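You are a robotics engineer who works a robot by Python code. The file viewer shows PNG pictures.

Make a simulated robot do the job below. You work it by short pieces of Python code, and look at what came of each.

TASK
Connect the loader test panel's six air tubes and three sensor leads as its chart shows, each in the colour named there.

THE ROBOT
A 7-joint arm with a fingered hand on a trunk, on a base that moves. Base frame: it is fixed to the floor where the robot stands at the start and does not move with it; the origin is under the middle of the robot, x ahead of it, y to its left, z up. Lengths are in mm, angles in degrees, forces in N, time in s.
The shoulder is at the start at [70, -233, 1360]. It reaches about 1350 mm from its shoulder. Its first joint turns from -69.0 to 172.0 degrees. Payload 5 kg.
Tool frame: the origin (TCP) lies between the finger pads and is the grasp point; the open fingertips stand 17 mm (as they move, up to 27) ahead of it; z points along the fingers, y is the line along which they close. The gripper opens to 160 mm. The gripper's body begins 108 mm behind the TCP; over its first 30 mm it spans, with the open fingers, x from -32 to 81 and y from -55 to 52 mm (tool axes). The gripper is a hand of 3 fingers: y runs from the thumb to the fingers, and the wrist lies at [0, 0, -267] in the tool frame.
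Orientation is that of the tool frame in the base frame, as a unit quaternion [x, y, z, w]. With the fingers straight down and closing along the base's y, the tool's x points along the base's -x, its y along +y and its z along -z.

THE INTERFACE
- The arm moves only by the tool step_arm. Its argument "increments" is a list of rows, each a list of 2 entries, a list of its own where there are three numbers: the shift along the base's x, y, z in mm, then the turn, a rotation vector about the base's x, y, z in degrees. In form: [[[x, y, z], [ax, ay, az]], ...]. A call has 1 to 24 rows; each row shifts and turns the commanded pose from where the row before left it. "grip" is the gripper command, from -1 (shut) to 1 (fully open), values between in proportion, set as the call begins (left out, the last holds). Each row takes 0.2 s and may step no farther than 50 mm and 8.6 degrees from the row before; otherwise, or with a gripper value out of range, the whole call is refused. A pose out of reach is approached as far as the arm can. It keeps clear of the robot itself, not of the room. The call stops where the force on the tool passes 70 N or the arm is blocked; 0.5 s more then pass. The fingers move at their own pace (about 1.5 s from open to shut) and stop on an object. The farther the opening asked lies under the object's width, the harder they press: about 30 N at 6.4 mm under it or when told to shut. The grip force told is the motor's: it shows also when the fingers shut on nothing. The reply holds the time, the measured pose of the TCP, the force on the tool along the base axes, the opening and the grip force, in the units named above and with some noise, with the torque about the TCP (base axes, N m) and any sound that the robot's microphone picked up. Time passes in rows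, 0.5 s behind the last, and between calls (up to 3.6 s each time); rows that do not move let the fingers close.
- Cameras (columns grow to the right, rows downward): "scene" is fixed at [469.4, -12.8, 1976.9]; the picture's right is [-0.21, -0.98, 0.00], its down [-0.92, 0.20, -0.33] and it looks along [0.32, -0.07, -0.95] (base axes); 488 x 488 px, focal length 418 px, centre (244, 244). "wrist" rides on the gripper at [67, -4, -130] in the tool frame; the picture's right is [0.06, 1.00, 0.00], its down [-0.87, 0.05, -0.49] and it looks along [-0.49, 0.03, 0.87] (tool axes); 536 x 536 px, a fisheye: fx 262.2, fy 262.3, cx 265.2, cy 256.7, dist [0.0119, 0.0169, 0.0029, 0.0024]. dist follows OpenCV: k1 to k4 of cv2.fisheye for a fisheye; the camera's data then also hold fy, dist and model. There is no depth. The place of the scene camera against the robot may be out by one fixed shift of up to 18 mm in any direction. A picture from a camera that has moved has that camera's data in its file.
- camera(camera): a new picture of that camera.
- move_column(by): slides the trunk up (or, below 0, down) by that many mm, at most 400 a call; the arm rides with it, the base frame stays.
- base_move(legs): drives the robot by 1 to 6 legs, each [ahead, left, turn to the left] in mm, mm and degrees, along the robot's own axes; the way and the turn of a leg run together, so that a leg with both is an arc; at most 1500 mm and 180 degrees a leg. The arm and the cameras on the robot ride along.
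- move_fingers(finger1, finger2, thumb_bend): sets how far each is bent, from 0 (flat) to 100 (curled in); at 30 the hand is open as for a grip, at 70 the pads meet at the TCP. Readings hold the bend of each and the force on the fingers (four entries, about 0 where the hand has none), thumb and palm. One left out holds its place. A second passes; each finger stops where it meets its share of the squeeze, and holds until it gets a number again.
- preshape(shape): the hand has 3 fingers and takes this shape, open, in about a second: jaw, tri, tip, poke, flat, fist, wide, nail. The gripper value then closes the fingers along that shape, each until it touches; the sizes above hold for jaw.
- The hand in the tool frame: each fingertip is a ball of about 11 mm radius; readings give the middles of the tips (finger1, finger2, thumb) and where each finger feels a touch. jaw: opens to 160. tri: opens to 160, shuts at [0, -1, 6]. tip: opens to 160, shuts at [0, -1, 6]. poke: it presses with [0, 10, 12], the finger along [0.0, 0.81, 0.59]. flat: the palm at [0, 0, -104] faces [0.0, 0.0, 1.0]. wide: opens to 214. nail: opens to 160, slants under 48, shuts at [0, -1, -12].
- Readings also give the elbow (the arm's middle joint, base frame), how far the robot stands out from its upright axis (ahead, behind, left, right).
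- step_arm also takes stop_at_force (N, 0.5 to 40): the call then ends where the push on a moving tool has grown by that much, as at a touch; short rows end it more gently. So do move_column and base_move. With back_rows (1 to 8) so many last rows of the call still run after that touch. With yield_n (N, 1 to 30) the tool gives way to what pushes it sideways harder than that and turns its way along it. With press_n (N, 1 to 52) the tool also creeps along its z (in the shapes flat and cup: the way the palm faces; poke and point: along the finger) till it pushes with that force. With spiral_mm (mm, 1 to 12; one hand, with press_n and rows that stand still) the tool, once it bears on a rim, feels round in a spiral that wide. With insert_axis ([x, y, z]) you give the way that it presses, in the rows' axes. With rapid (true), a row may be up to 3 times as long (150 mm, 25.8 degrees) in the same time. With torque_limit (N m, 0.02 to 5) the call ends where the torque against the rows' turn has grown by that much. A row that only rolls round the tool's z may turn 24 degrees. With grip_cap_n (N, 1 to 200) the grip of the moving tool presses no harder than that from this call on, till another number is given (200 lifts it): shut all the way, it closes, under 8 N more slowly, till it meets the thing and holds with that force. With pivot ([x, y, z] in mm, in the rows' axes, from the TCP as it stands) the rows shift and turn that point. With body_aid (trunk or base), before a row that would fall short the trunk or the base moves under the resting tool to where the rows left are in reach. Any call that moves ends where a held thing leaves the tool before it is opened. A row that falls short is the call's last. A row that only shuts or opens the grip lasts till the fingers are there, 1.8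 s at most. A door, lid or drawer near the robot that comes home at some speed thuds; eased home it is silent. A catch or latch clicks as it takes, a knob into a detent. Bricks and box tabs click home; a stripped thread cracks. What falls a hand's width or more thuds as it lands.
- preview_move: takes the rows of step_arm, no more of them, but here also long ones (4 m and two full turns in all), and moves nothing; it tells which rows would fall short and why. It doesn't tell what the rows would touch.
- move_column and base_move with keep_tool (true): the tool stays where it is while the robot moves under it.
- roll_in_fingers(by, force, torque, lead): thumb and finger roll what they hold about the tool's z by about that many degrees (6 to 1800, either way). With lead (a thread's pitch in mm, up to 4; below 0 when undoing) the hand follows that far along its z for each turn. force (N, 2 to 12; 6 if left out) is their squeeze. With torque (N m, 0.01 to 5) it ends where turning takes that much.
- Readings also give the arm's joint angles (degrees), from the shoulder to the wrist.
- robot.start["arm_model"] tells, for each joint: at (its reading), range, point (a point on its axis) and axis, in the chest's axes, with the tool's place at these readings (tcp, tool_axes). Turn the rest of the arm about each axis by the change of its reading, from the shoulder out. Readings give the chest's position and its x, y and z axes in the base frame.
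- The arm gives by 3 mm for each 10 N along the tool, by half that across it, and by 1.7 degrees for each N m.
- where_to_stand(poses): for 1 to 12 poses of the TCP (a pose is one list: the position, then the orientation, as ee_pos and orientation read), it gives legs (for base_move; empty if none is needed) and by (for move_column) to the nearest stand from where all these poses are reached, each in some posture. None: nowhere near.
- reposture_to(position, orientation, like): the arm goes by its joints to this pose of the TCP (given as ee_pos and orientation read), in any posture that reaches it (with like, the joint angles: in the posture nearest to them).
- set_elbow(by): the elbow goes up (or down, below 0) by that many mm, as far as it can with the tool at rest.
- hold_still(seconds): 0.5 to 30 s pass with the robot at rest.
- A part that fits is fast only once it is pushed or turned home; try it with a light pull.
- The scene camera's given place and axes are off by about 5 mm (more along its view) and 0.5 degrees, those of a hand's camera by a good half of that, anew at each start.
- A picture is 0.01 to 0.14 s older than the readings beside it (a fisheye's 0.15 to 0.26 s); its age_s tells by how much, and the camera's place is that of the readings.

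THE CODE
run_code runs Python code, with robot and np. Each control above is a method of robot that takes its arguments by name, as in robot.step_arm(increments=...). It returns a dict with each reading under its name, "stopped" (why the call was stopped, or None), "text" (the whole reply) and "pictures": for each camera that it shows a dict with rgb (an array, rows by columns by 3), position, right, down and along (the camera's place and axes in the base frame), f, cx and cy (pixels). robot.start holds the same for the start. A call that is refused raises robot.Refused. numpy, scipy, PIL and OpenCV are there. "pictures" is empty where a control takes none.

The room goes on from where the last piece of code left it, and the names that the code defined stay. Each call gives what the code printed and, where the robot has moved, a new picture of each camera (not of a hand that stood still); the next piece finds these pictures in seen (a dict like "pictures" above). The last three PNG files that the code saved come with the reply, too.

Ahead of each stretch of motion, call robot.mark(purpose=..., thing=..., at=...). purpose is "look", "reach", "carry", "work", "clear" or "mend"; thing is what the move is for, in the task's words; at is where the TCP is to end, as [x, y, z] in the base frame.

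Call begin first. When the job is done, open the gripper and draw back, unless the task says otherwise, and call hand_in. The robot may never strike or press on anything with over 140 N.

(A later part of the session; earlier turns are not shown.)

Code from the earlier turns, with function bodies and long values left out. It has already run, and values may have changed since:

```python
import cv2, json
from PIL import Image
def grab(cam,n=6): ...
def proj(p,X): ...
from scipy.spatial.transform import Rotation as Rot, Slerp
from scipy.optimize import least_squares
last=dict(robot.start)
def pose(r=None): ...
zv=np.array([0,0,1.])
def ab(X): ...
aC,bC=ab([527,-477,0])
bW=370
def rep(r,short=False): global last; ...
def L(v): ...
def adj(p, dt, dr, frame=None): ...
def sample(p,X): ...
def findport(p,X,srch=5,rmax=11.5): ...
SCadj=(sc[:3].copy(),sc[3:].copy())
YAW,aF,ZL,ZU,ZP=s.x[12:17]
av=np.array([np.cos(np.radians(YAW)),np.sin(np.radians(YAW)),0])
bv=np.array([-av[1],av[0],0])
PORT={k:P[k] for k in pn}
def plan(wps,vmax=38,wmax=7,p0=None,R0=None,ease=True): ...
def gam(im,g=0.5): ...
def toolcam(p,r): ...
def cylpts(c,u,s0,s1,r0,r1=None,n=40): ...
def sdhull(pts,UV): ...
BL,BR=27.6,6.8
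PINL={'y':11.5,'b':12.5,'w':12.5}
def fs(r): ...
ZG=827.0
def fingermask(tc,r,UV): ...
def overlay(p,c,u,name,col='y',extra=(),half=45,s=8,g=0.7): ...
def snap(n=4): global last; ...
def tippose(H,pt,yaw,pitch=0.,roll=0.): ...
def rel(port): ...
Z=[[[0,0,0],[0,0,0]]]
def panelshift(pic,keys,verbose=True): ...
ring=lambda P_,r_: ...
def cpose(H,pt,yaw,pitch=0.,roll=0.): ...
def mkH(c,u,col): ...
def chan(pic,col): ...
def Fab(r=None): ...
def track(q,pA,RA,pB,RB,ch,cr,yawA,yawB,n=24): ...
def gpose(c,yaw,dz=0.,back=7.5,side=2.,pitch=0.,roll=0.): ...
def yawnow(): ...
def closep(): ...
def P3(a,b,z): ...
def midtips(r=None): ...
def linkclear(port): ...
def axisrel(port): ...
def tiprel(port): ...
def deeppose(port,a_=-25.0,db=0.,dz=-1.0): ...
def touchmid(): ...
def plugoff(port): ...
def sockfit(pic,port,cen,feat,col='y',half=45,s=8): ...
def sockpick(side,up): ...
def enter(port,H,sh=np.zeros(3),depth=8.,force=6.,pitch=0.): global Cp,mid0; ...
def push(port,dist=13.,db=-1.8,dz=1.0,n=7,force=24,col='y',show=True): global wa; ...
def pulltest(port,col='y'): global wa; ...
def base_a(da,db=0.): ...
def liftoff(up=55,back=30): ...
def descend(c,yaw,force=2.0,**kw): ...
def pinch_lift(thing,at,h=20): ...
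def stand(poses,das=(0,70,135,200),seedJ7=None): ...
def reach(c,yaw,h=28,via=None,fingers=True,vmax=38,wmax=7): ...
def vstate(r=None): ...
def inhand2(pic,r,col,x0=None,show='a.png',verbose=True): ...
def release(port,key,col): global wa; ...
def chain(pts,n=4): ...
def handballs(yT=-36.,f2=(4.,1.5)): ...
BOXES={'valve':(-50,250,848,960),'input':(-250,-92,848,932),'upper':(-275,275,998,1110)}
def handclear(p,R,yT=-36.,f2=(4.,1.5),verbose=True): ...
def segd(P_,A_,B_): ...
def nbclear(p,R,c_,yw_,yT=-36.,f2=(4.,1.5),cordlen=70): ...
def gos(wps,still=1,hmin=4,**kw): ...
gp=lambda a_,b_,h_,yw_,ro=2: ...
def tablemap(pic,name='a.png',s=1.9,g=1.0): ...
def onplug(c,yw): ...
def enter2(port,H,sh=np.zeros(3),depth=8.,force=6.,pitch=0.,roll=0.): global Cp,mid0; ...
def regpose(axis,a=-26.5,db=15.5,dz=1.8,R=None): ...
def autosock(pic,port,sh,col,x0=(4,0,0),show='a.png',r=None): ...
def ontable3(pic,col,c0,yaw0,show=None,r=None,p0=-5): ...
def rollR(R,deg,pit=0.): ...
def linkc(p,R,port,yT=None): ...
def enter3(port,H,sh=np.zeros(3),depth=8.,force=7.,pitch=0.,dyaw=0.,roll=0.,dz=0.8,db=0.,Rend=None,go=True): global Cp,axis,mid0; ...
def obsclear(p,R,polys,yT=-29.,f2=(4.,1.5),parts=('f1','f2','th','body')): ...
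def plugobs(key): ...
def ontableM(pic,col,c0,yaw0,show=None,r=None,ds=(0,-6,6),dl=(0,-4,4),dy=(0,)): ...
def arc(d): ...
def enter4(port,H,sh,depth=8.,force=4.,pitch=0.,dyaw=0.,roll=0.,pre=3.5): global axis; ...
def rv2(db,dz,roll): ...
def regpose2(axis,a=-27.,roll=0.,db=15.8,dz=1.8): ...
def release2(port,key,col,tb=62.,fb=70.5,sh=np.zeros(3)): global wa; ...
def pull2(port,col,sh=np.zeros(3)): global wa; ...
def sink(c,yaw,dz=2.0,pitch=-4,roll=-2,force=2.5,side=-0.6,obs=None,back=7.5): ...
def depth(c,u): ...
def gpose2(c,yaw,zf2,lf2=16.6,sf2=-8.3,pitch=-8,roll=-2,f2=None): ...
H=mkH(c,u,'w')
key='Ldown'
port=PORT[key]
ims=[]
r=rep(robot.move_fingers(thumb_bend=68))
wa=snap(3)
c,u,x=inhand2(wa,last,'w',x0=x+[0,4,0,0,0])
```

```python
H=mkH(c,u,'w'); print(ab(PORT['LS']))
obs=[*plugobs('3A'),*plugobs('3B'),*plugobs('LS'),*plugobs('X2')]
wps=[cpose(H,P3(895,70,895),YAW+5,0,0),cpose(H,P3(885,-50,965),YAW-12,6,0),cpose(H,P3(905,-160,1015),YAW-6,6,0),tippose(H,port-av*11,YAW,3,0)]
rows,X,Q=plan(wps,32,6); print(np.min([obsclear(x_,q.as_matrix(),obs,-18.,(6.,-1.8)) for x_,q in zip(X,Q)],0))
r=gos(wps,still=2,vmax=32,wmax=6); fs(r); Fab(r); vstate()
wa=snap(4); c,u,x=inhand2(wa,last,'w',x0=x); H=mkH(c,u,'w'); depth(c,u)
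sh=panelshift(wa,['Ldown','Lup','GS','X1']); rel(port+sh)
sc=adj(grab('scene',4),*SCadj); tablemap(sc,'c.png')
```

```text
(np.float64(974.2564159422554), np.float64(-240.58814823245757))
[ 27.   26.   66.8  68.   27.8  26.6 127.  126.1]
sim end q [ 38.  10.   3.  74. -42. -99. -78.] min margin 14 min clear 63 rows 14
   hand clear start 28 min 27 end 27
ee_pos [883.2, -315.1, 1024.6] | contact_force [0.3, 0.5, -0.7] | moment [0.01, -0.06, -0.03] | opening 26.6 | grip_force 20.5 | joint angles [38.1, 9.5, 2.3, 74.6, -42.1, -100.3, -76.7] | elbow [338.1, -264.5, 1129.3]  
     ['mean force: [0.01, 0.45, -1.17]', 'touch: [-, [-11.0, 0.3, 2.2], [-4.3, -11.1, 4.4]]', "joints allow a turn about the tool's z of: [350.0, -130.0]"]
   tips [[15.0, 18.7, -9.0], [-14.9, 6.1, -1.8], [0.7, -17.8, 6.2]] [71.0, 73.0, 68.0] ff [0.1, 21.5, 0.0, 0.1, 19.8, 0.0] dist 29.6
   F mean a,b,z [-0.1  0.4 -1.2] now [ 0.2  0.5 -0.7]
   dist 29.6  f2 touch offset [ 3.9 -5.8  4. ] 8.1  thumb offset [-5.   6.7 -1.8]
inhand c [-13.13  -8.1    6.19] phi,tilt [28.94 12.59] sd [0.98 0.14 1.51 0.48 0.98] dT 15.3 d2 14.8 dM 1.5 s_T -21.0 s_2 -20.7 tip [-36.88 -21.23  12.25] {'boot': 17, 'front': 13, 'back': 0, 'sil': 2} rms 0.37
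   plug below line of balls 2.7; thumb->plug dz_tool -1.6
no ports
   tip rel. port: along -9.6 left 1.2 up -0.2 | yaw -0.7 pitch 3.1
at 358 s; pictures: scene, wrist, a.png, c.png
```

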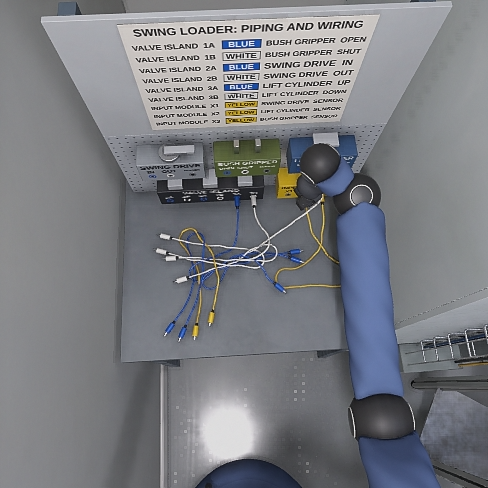

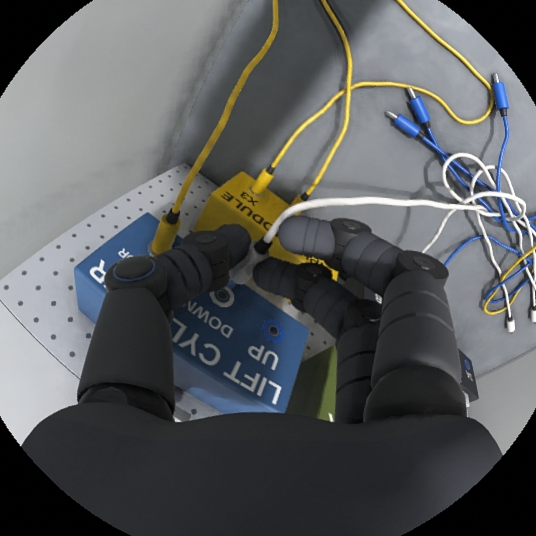

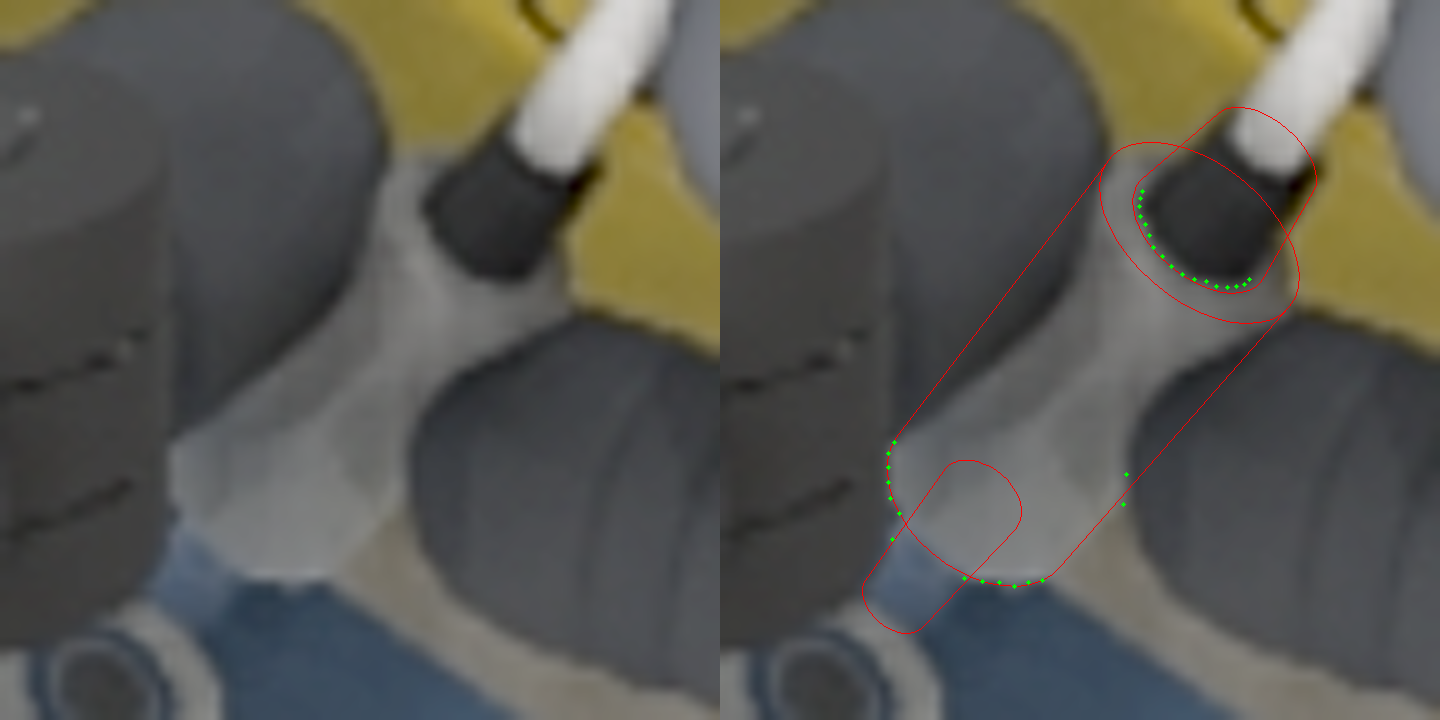

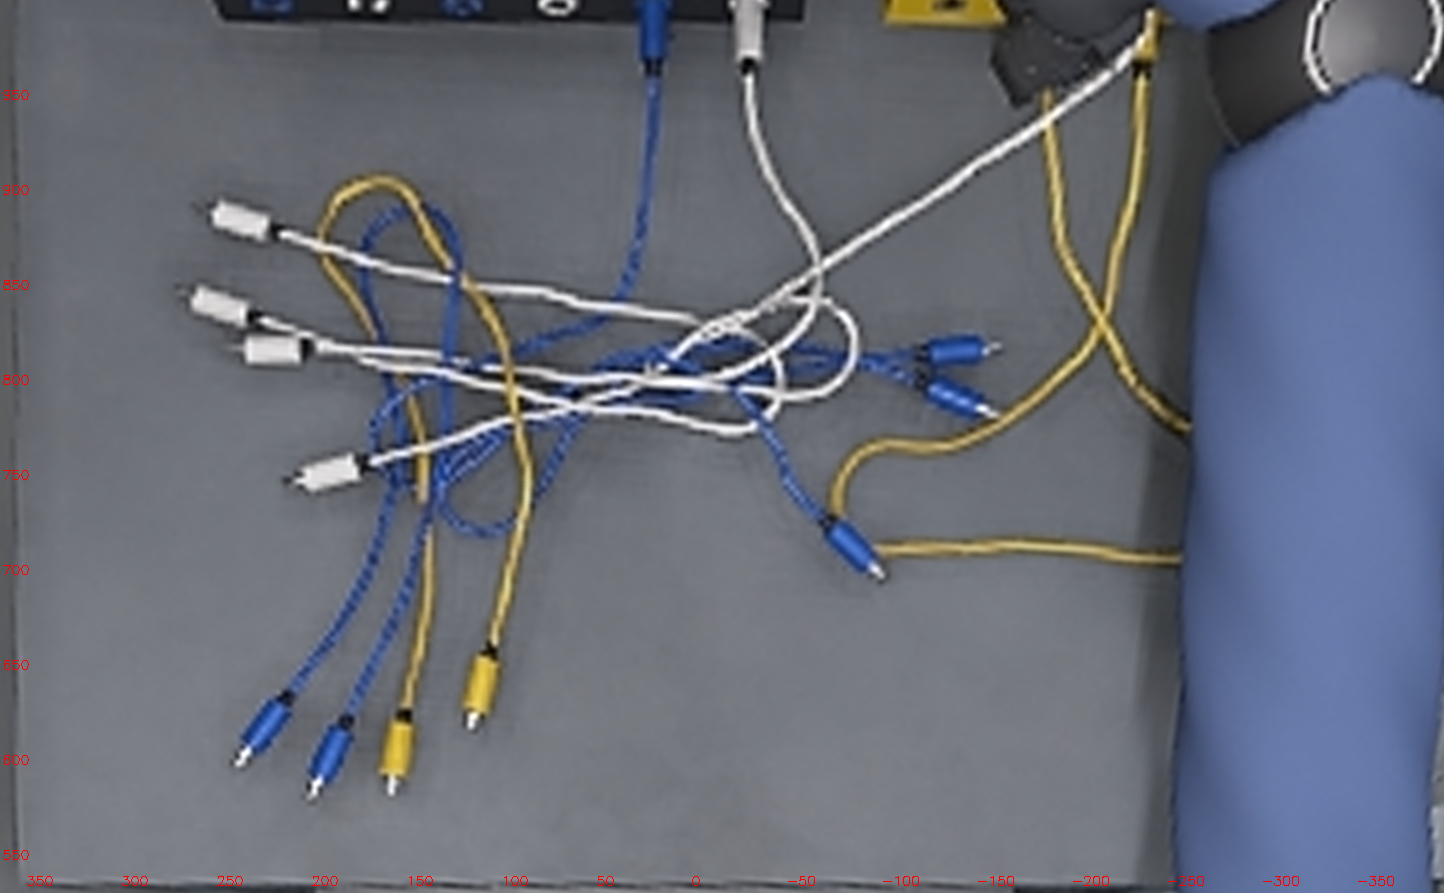

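```python
wa=snap(8)
def showports(pic,keys,sh,x0,y0,x1,y1,s=9,name='b.png',g=0.6,plug=True):
    im=cv2.resize(gam(pic['rgb'],g)[y0:y1,x0:x1],None,fx=s,fy=s,interpolation=cv2.INTER_CUBIC).copy()
    tf=lambda uv:((np.asarray(uv)-[x0,y0]+.5)*s-.5)
    for k in keys:
        for rr in (9.6,5.4,3.2): cv2.polylines(im,[tf(proj(pic,ring(PORT[k]+sh,rr))).round().astype(np.int32)],True,(0,255,0),1)
    if plug:
        p,R=pose(); t=p+R@H['tip']; uu=R@H['u']; e1=np.cross(uu,zv); e1/=np.linalg.norm(e1); e2=np.cross(uu,e1)
        cv2.polylines(im,[tf(proj(pic,np.array([t-uu*0.8+3.0*(e1*np.cos(a)+e2*np.sin(a)) for a in np.linspace(0,6.28,30)]))).round().astype(np.int32)],True,(255,0,0),1)
    Image.fromarray(im).save(name)
showports(wa,['Ldown','Lup'],np.zeros(3),195,255,305,355)
for k in ['Ldown','Lup']: print(k,findport(wa,PORT[k],4))
```

```text
Ldown (array([221.91, 295.23]), array([1.3 , 1.38]), np.float32(0.44536677))
Lup (array([273.08, 329.98]), array([0.44, 0.86]), np.float32(0.27954963))
at 358 s; pictures: b.png
```

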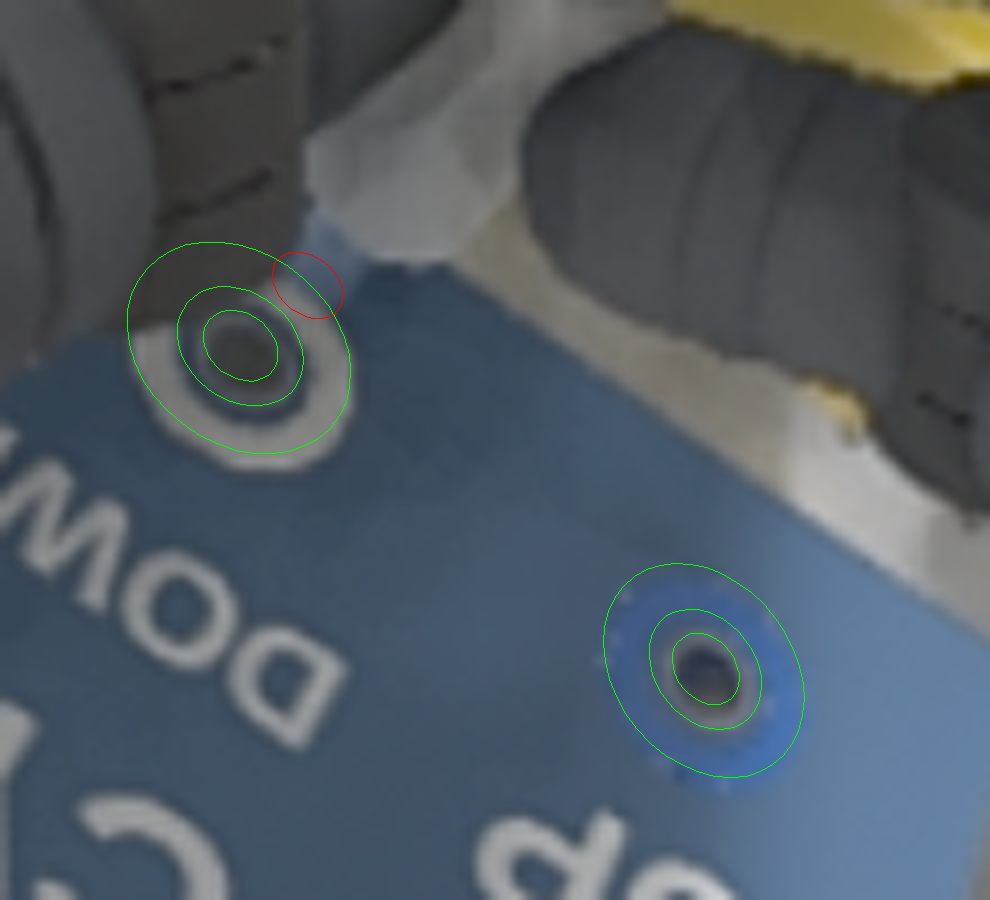

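```python
def findport2(p,X,srch=3.5,rmax=11.2,r=None,Hh=None):
    r=r or last; tc=toolcam(p,r)
    rr=np.arange(1,rmax,0.6); tt=np.linspace(0,2*np.pi,40,endpoint=False)
    off=(rr[:,None,None]*(np.cos(tt)[None,:,None]*bv+np.sin(tt)[None,:,None]*zv))
    UV=proj(p,(X+off).reshape(-1,3)); w=(fingermask(tc,r,UV)>3.0)
    if Hh is not None:
        hull=proj(tc,np.r_[cylpts(Hh['c'],Hh['u'],-BL/2,BL/2,BR,n=30),cylpts(Hh['c'],Hh['u'],BL/2,BL/2+14.5,3.6,n=30)])
        w&=(sdhull(proj(tc,cylpts(Hh['c'],Hh['u'],-BL/2,BL/2,BR,n=30)),UV)>3)&(sdhull(proj(tc,cylpts(Hh['c'],Hh['u'],BL/2,BL/2+14.5,3.6,n=30)),UV)>3)
    w=w.reshape(len(rr),len(tt)).astype(float); w[w.sum(1)<8]=0
    if w.mean()<0.3: return None,None,9,w.mean()
    W=w[None,:,:,None]
    def cost(D):
        S=sample(p,X+D[:,0,None,None,None]*bv+D[:,1,None,None,None]*zv+off[None])
        m=(S*W).sum(2,keepdims=True)/(W.sum(2,keepdims=True)+1e-6); M=(S*W).sum((1,2),keepdims=True)/W.sum()
        return (W*(S-m)**2).sum((1,2,3))/((W*(S-M)**2).sum((1,2,3))+W.sum())
    g=np.array([(i,j) for i in np.arange(-srch,srch+.1,0.7) for j in np.arange(-srch,srch+.1,0.7)]); d=g[np.argmin(cost(g))]
    for st in (0.22,0.06):
        g=d+np.array([(i,j) for i in range(-3,4) for j in range(-3,4)])*st; c_=cost(g); d=g[np.argmin(c_)]
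    return proj(p,X+d[0]*bv+d[1]*zv),d,float(c_.min()),w.mean()
SH0=av*1.1+bv*0.9-zv*0.4
def panelshift2(pic,keys,Hh=None,s0=None):
    s0=SH0 if s0 is None else s0; ob=[]
    for k in keys:
        uv0=proj(pic,PORT[k])
        if not(20<uv0[0]<516 and 20<uv0[1]<400): continue
        uv,d,cst,fr=findport2(pic,PORT[k]+s0,Hh=Hh)
        if cst<0.33: ob.append((k,uv,0.2+cst*1.5+(1-fr)*0.3)); print('     ',k,d.round(1),'cost %.2f vis %.2f'%(cst,fr))
    if not ob: print('no ports'); return s0
    res=lambda s:np.r_[np.concatenate([(proj(pic,PORT[k]+s)-uv)/sd_ for k,uv,sd_ in ob]),(s-s0)/1.0]
    s=least_squares(res,s0); print('   panel shift a,b,z',np.array([s.x@av,s.x@bv,s.x[2]]).round(1),'cost %.1f'%s.cost); return s.x
sh=panelshift2(wa,['Ldown','Lup'],H); rel(port+sh)
showports(wa,['Ldown','Lup'],sh,195,255,305,355)
```

```text
Ldown [0.2 0.7] cost 0.03 vis 0.59
      Lup [-0.1  0.4] cost 0.27 vis 1.00
   panel shift a,b,z [ 1.5  1.  -0.1] cost 0.3
   tip rel. port: along -11.1 left 0.1 up -0.1 | yaw -0.7 pitch 3.1
at 358 s; pictures: b.png
```

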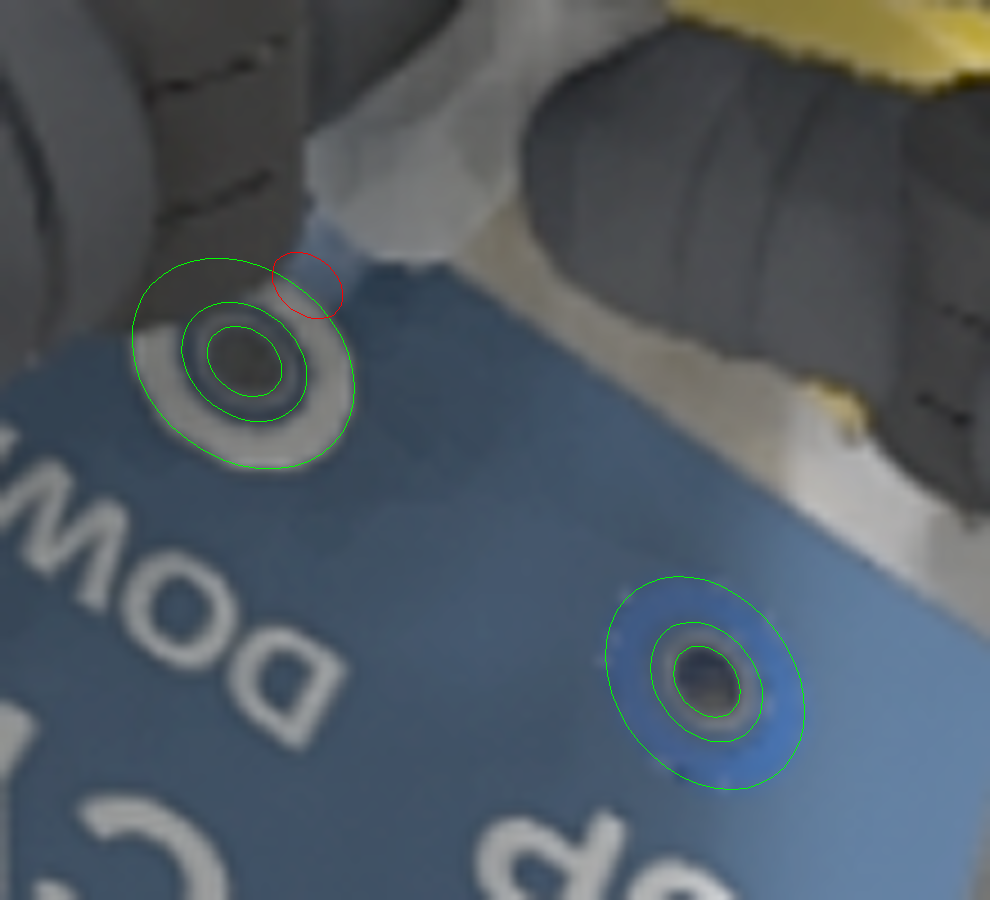

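```python
pe=tippose(H,port+sh+av*15,YAW,2,0); print('final link %.1f'%linkc(*pe,port),handclear(*pe,-18.,(6.,-1.8),True),obsclear(*pe,obs,-18.,(6.,-1.8)))
robot.mark(purpose='work',thing='white air tube into LIFT DOWN',at=L(pe[0]))
r=enter4(port,H,sh,depth=8,pitch=2,roll=0,force=5.)
wa=snap(4); tiprel(port+sh); c,u,x=inhand2(wa,last,'w',x0=x); H2=H; H=mkH(c,u,'w'); rel(port+sh); H=H2
xs=autosock(wa,port,sh,'w',(7,0,2),'b.png')
```

```text
hand clear {'f1': 40.2, 'f2': 7.3, 'th': -3.0, 'body': 33.6}
final link 4.1 -3.0 [211.5, 213.3, 184.6, 185.5, 22.7, 26.5, 135.0, 138.2]
   box 4.1 link 11.1 rows 3+6
ee_pos [900.3, -319.4, 1025.6] | contact_force [-3.6, 1.6, 0.6] | moment [0.0, -0.06, -0.01] | opening 26.7 | grip_force 20.8 | joint angles [40.5, 9.9, 1.8, 70.5, -42.1, -99.1, -77.5] | elbow [356.5, -267.9, 1143.3]  
     ['touch: [-, [-11.7, 1.4, 3.7], [-4.2, -10.6, 5.2]]', "joints allow a turn about the tool's z of: [350.0, -130.0]"]
   tips [[15.0, 18.7, -9.0], [-14.9, 6.1, -1.8], [0.7, -17.8, 6.2]] [71.0, 73.0, 69.0] ff [0.0, 21.5, 0.0, 0.0, 20.1, 0.0] dist 29.6
   F mean a,b,z [-3.8  1.1  0.6] now [-3.8  1.1  0.6]
   dist 29.6  f2 touch offset [ 3.2 -4.7  5.5] 7.9  thumb offset [-4.9  7.2 -1. ]
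    f2 [-27.1  13.1   2.1] th [-27.2 -16.5  -0.1] touch-f2 [-26.3   6.4  -2.1] touch-th [-26.6  -7.8  -0.7]
inhand c [-13.64  -7.61   6.76] phi,tilt [28.58 10.48] sd [0.77 0.15 1.16 0.54 1.04] dT 15.8 d2 14.7 dM 1.1 s_T -21.5 s_2 -20.7 tip [-37.65 -20.68  11.82] {'boot': 17, 'front': 5, 'back': 0, 'sil': 4} rms 0.25
   tip rel. port: along 8.1 left -0.2 up -0.0 | yaw 1.1 pitch 4.1
   socket fit gap 6.4 yaw 1.2 pitch 3.7 db -0.3 dz -0.1 sd [0.7 0.4 1.2] {'boot': 17, 'front': 5, 'back': 0, 'sil': 4} rms 0.26
at 360 s; pictures: scene, wrist, a.png, b.png
```

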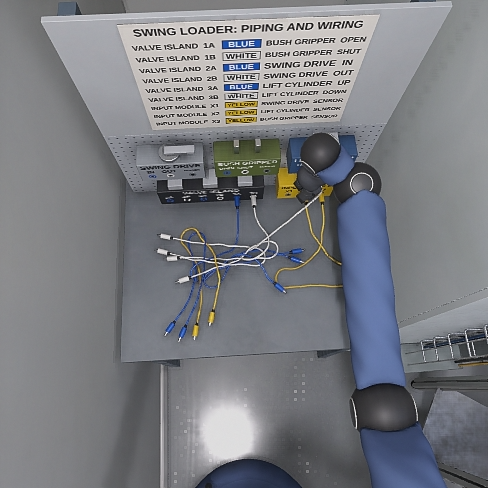

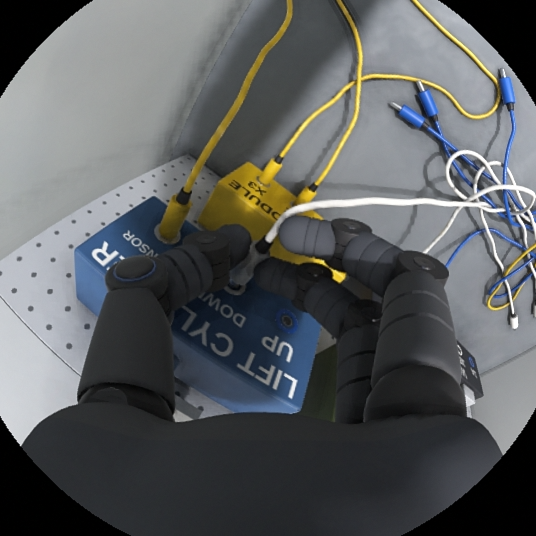

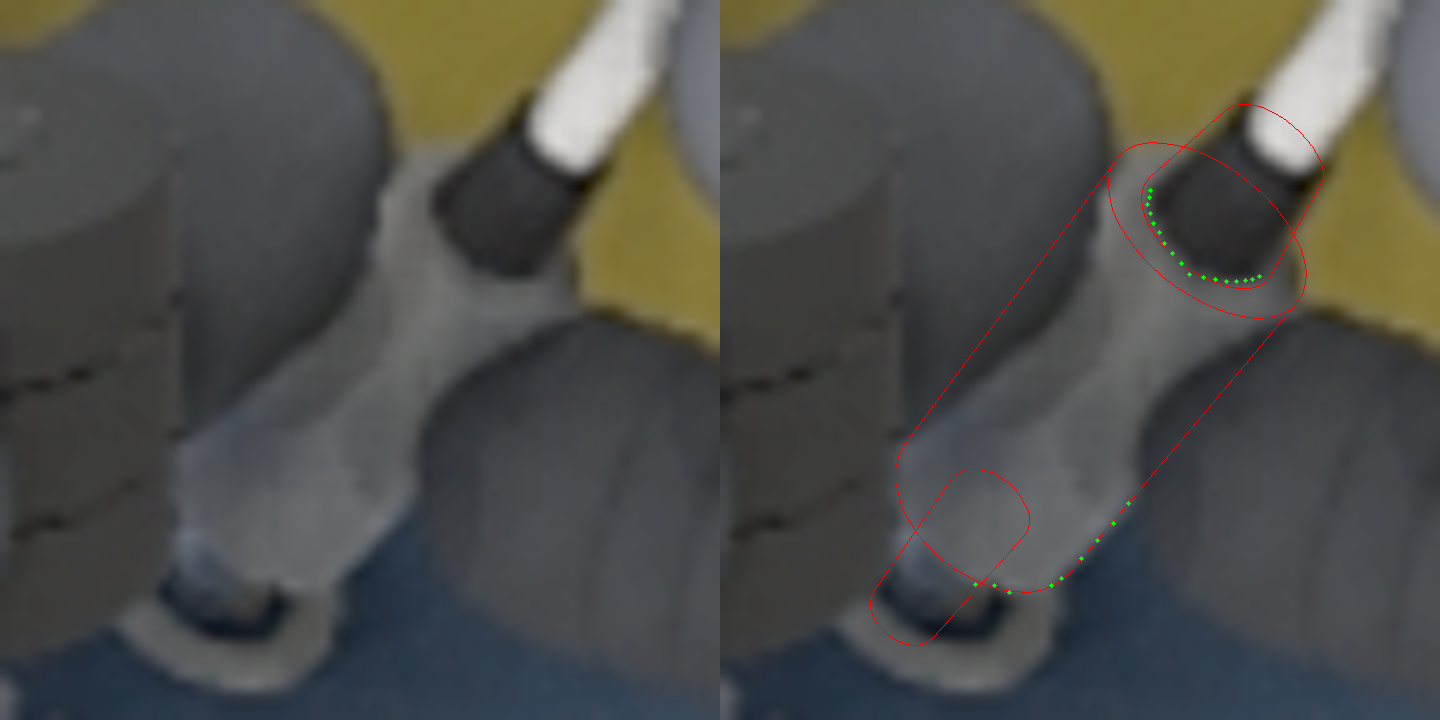

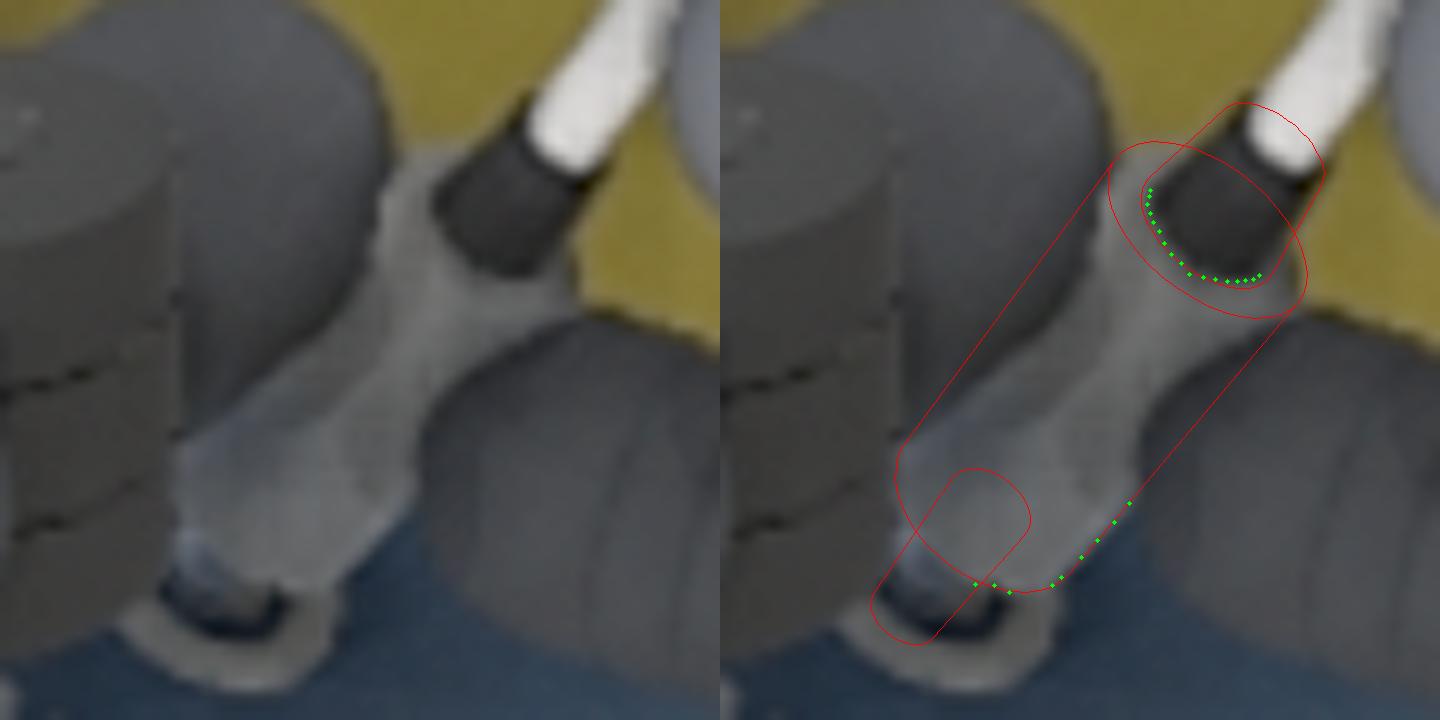

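```python
def push2(port,dist=12.,db=-2.,dz=1.3,dpit=0.,dyaw=0.,n=7,force=20):
    p,R=pose(); pin=p+R@midtips()
    R2=Rot.from_euler('z',dyaw,degrees=True).as_matrix()@rollR(R,0,dpit); p2=pin+av*dist+bv*db+zv*dz-R2@midtips()
    d=(p2-p)/n; rv=Rot.from_matrix(R2@R.T).as_rotvec(degrees=True)/n
    rows=[[L(d+(av*0 if dpit==0 else 0)),L(rv)]]*n+Z*2
    r=rep(robot.step_arm(increments=rows,stop_at_force=force)); fs(r); Fab(r); vstate()
    global wa
    wa=snap(3); tiprel(port); print('   link',round(linkclear(port),1))
    return 'heard' in r['text']
ok=push2(port+sh,12.,-2.,1.5,dpit=4.); print(ok)
overlay(wa,port+sh-av*(BL/2),av,'a.png','w',extra=[ring(port+sh,9.6)])
```

```text
ee_pos [908.5, -322.4, 1026.6] | contact_force [-17.8, 5.4, -0.2] | moment [0.09, 0.06, 0.01] | opening 25.8 | grip_force 22.0 | joint angles [40.0, 11.8, -1.1, 71.1, -41.4, -95.0, -75.6] | elbow [351.2, -284.8, 1145.4]  
     ['mean force: [-18.93, 4.08, -0.39]', 'touch: [-, [-11.2, 3.1, 1.6], [-4.2, -8.3, 4.9]]', "joints allow a turn about the tool's z of: [360.0, -140.0]", 'heard: snap']
   tips [[15.1, 18.8, -9.4], [-15.4, 7.4, -0.9], [-0.4, -16.0, 5.3]] [70.0, 73.0, 69.0] ff [0.0, 22.8, 0.1, 0.0, 20.7, 0.0] dist 28.5
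   F mean a,b,z [-19.3   1.3  -0.4] now [-18.4   2.7  -0.2]
   dist 28.5  f2 touch offset [ 4.2 -4.3  2.5] 6.5  thumb offset [-3.8  7.7 -0.4]
    f2 [-19.9  12.9   3.5] th [-20.1 -15.6   3. ] touch-f2 [-20.7   6.6   1.9] touch-th [-20.5  -7.2   1.5]
   link 9.0
True
at 363 s; pictures: scene, wrist, a.png
```

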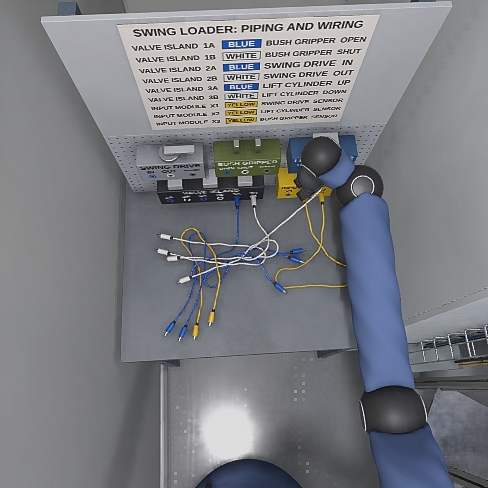

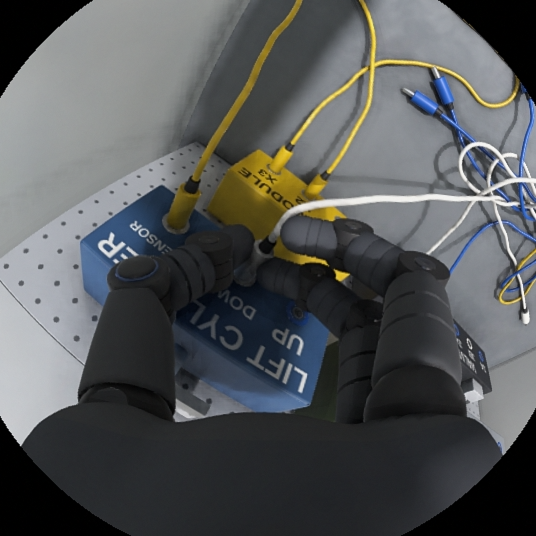

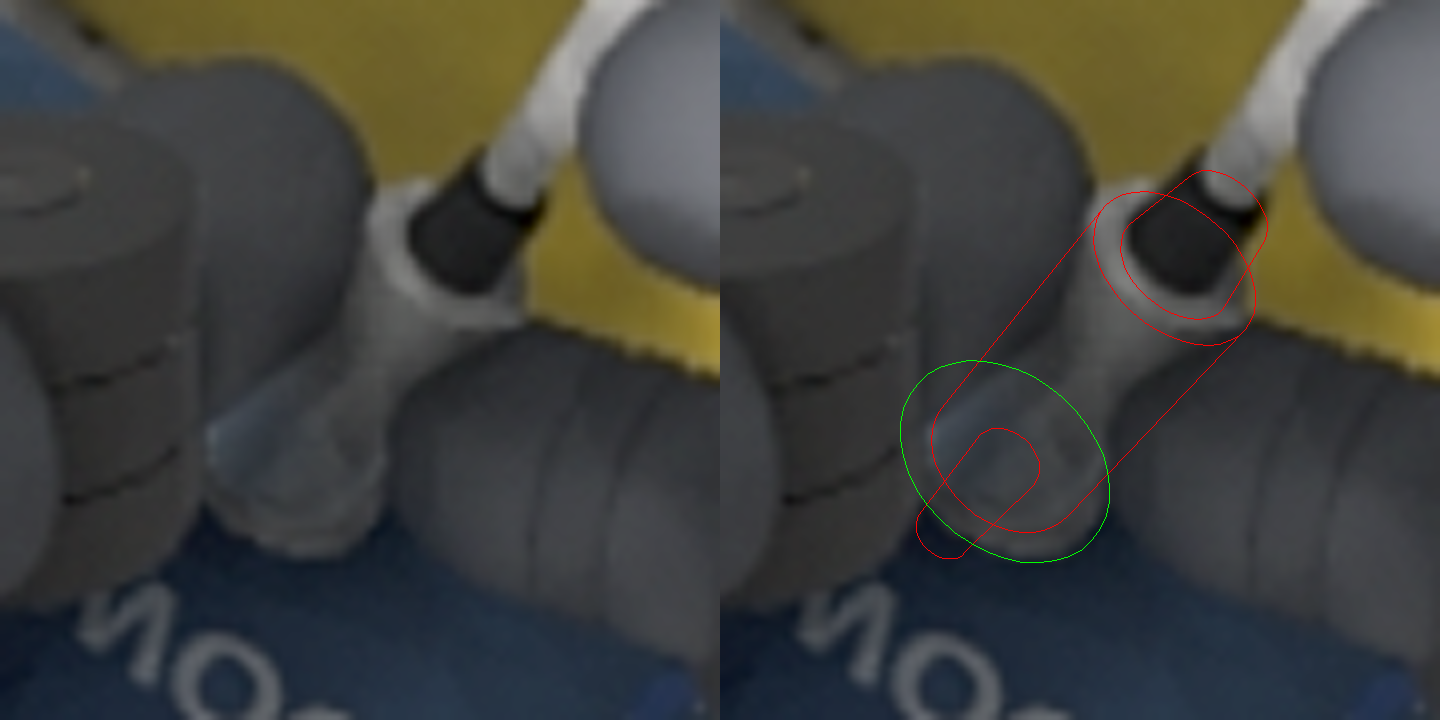

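```python
f=pull2(port,'w',sh); print('pull',f,'link',linkclear(port))
if f>2.5:
    release2(port,key,'w',62.5,69.5,sh)
    sc=adj(grab('scene',6),*SCadj); tablemap(sc,'c.png')
```

```text
F mean a,b,z [-19.3   1.3  -0.4] now [-18.4   2.7  -0.2]
ee_pos [906.8, -319.3, 1023.9] | contact_force [7.2, -3.0, 1.2] | moment [-0.02, -0.03, -0.05] | opening 26.5 | grip_force 21.6 | joint angles [39.2, 11.7, -1.1, 72.7, -41.4, -95.2, -75.2] | elbow [343.4, -282.7, 1137.2]  
     ['mean force: [5.57, -2.8, 1.73]', 'touch: [-, [-11.2, 1.0, 4.3], [-4.2, -9.7, 6.6]]', "joints allow a turn about the tool's z of: [360.0, -140.0]"]
   F mean a,b,z [ 5.9 -2.   1.7] now [ 7.6 -1.9  1.2]
    f2 [-22.6  13.6   2.2] th [-21.6 -16.2   0.6] touch-f2 [-21.6   5.9  -1.9] touch-th [-22.1  -7.1  -1.7]
pull 5.920455116749567 link 10.193265658870661
ee_pos [904.3, -318.1, 1024.3] | contact_force [2.8, 1.0, 0.4] | moment [0.04, -0.01, -0.03] | opening 34.2 | grip_force 0.1 | joint angles [39.1, 11.6, -1.0, 72.8, -41.5, -95.2, -75.2] | elbow [343.8, -280.9, 1136.8]  
     ['mean force: [3.53, -0.01, 0.92]']
   tips [[14.9, 16.5, -10.5], [-14.8, 13.2, 5.8], [-0.5, -28.1, 4.7]] [72.0, 69.0, 62.0] ff [0.0, 0.1, 0.0, 0.1, 0.0, 0.1] dist 43.7
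   F mean a,b,z [3.5 0.5 0.9] now [2.6 1.4 0.4]
    f2 [-25.2  20.3  -6.5] th [-19.2 -21.2   5.8]
at 365 s; pictures: scene, wrist, a.png, b.png, c.png
```

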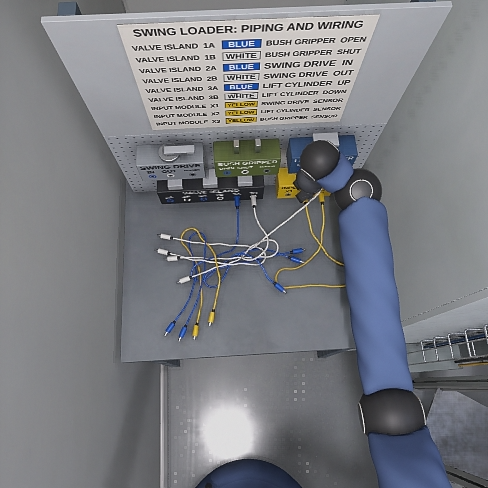

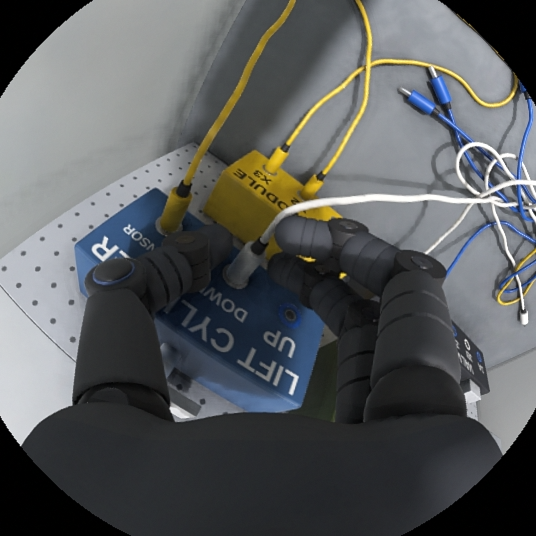

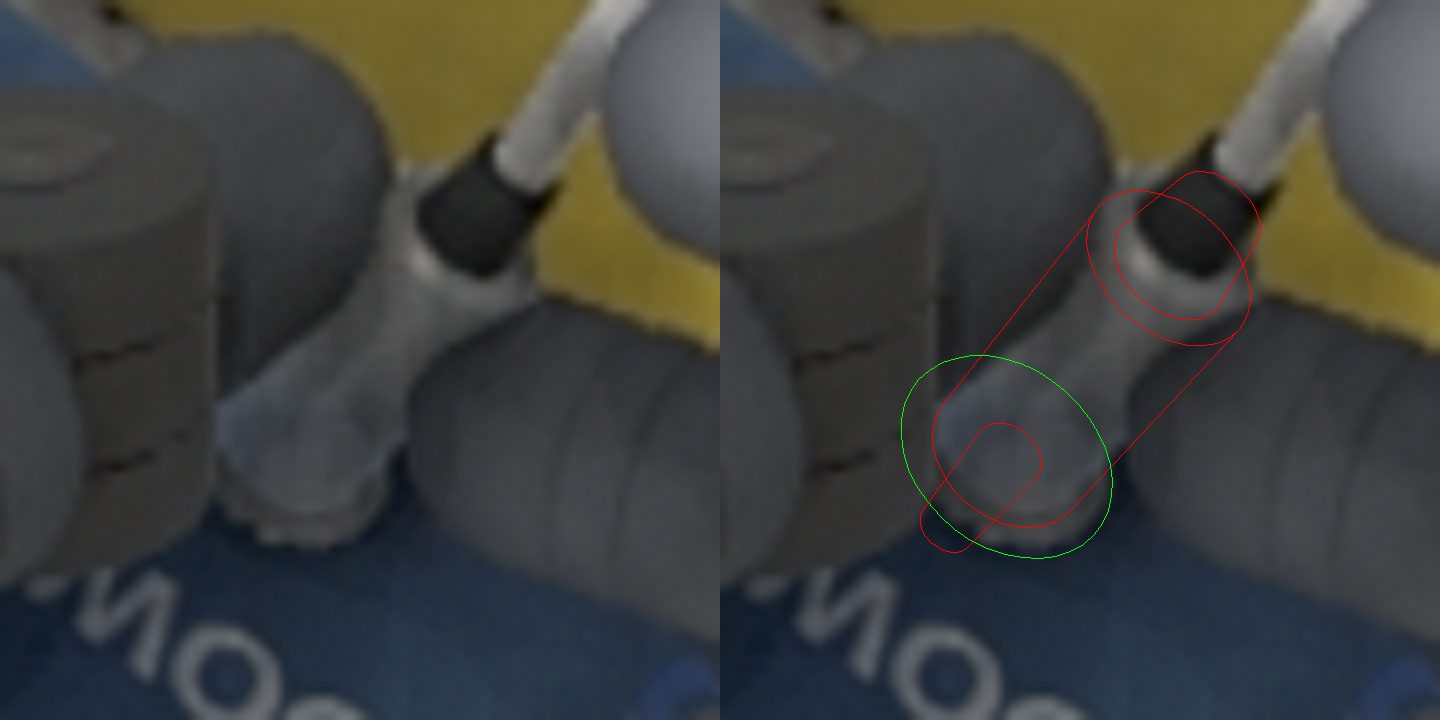

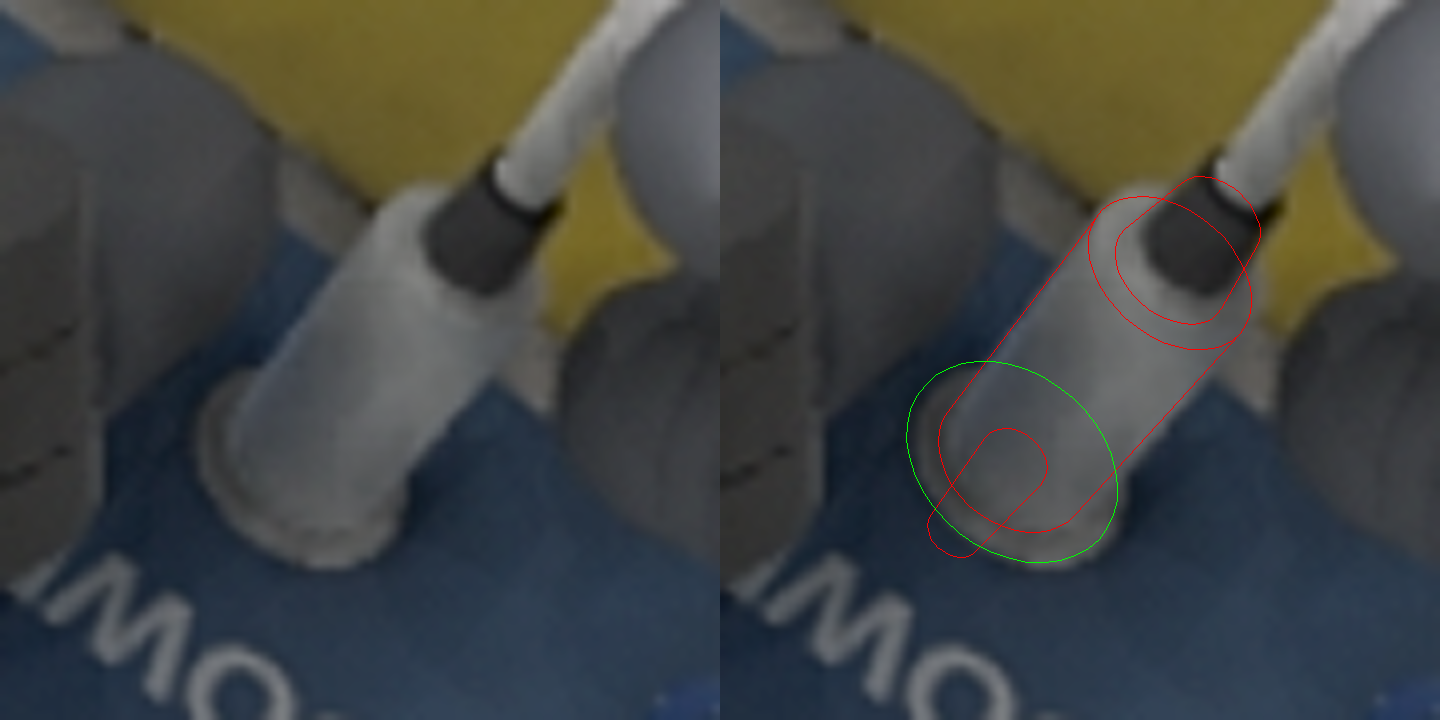

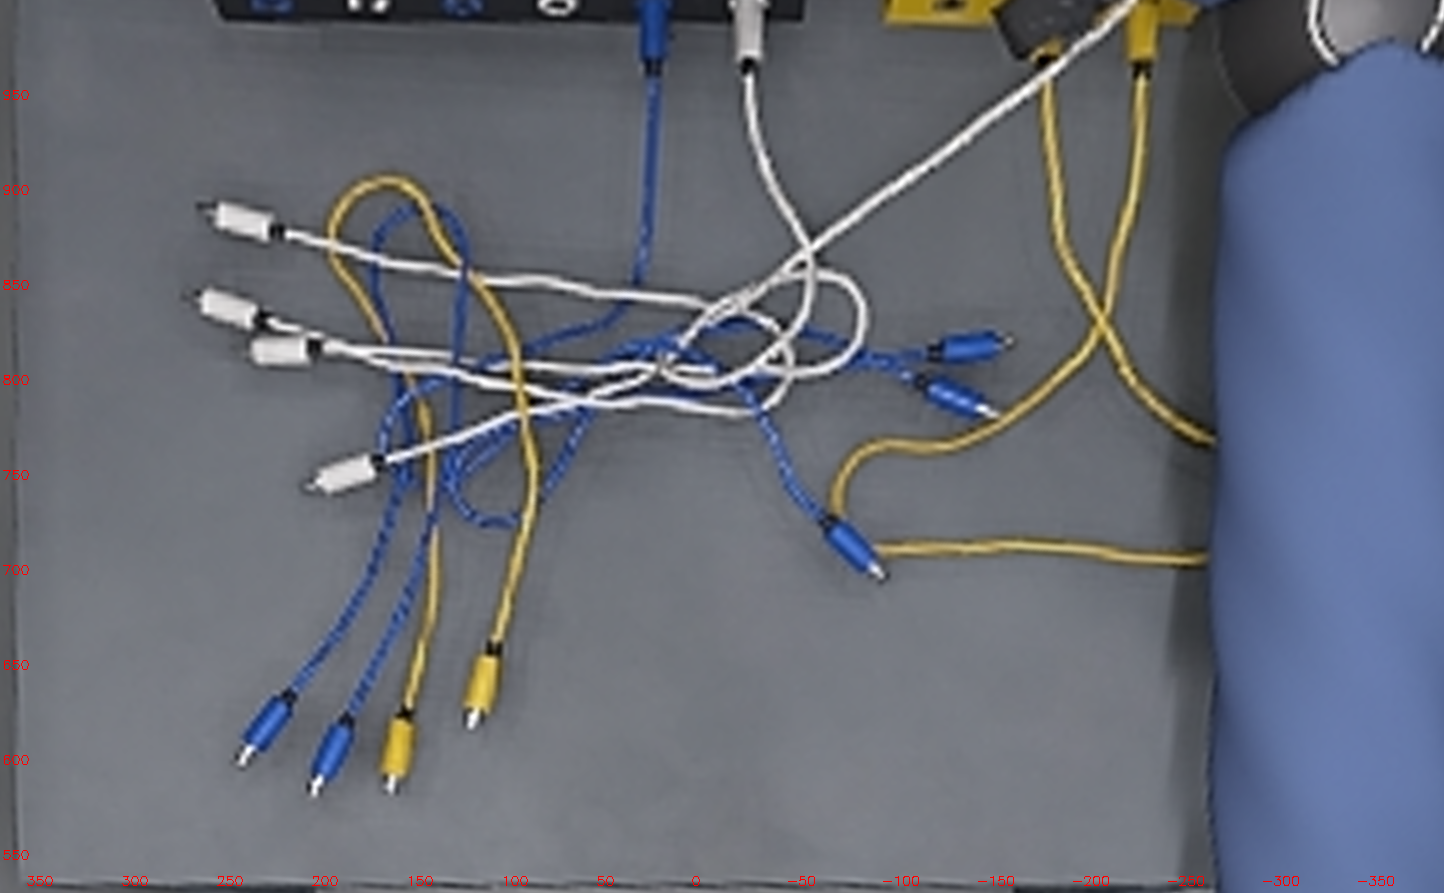

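```python
import inspect
names="rep fs Fab vstate depth onplug tiprel plugoff rel linkclear linkc pose snap grab adj proj onz rect gcrop gam overlay ring showports tablemap ontable ontable3 ontableM inhand2 manfit autosock panelshift2 findport2 mkH tippose cpose gpose gpose2 rollR rv2 regpose2 Rplug udir lat yawnow P3 plan simrows gos reach sink enter4 push push2 pull2 release2 liftoff base_a stand handclear nbclear obsclear plugobs".split()
print(BOXES, aF,bW,aC,BL,PINL,ZG,YAW)
print(last['text'])
sc=adj(grab('scene',8),*SCadj); tablemap(sc,'a.png')
Image.fromarray(sc['rgb']).resize((976,976),Image.BICUBIC).save('b.png')
wa=snap(3); Image.fromarray(gam(wa['rgb'],0.7)).resize((1072,1072),Image.BICUBIC).save('c.png')
```

```text
{'valve': (-50, 250, 848, 960), 'input': (-250, -92, 848, 932), 'upper': (-275, 275, 998, 1110)} 974.2564159422556 370 591.0281240957652 27.6 {'y': 11.0, 'b': 14.0, 'w': 14.0} 827.0 -8.434466656204089
clock: 365.0
ee_pos: [904.3, -318.1, 1024.3]
orientation: [-0.182, 0.964, -0.151, 0.119]
contact_force: [2.8, 1.0, 0.4]
mean force: [3.53, -0.01, 0.92]
moment: [0.04, -0.01, -0.03]
opening: 34.2
grip_force: 0.1
shape: fingers
bend: [72.0, 69.0, 62.0]
finger forces: [0.0, 0.1, 0.0, 0.1, 0.0, 0.1]
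fingertips: [[14.9, 16.5, -10.5], [-14.8, 13.2, 5.8], [-0.5, -28.1, 4.7]]
joint angles: [39.1, 11.6, -1.0, 72.8, -41.5, -95.2, -75.2]
elbow: [343.8, -280.9, 1136.8]
trunk travel left (down, up): [-930.0, 10.0]
robot x, y, heading: [-105.1, 57.4, 0.2]
stands out: [1035.0, 280.0, 280.0, 450.0]
chest position: [-95.9, 55.5, 1539.5]
chest axes: [[1.0, 0.0057, -0.0052], [-0.0057, 1.0, 0.0033], [0.0052, -0.0033, 1.0]]
at 365 s; pictures: a.png, b.png, c.png
```

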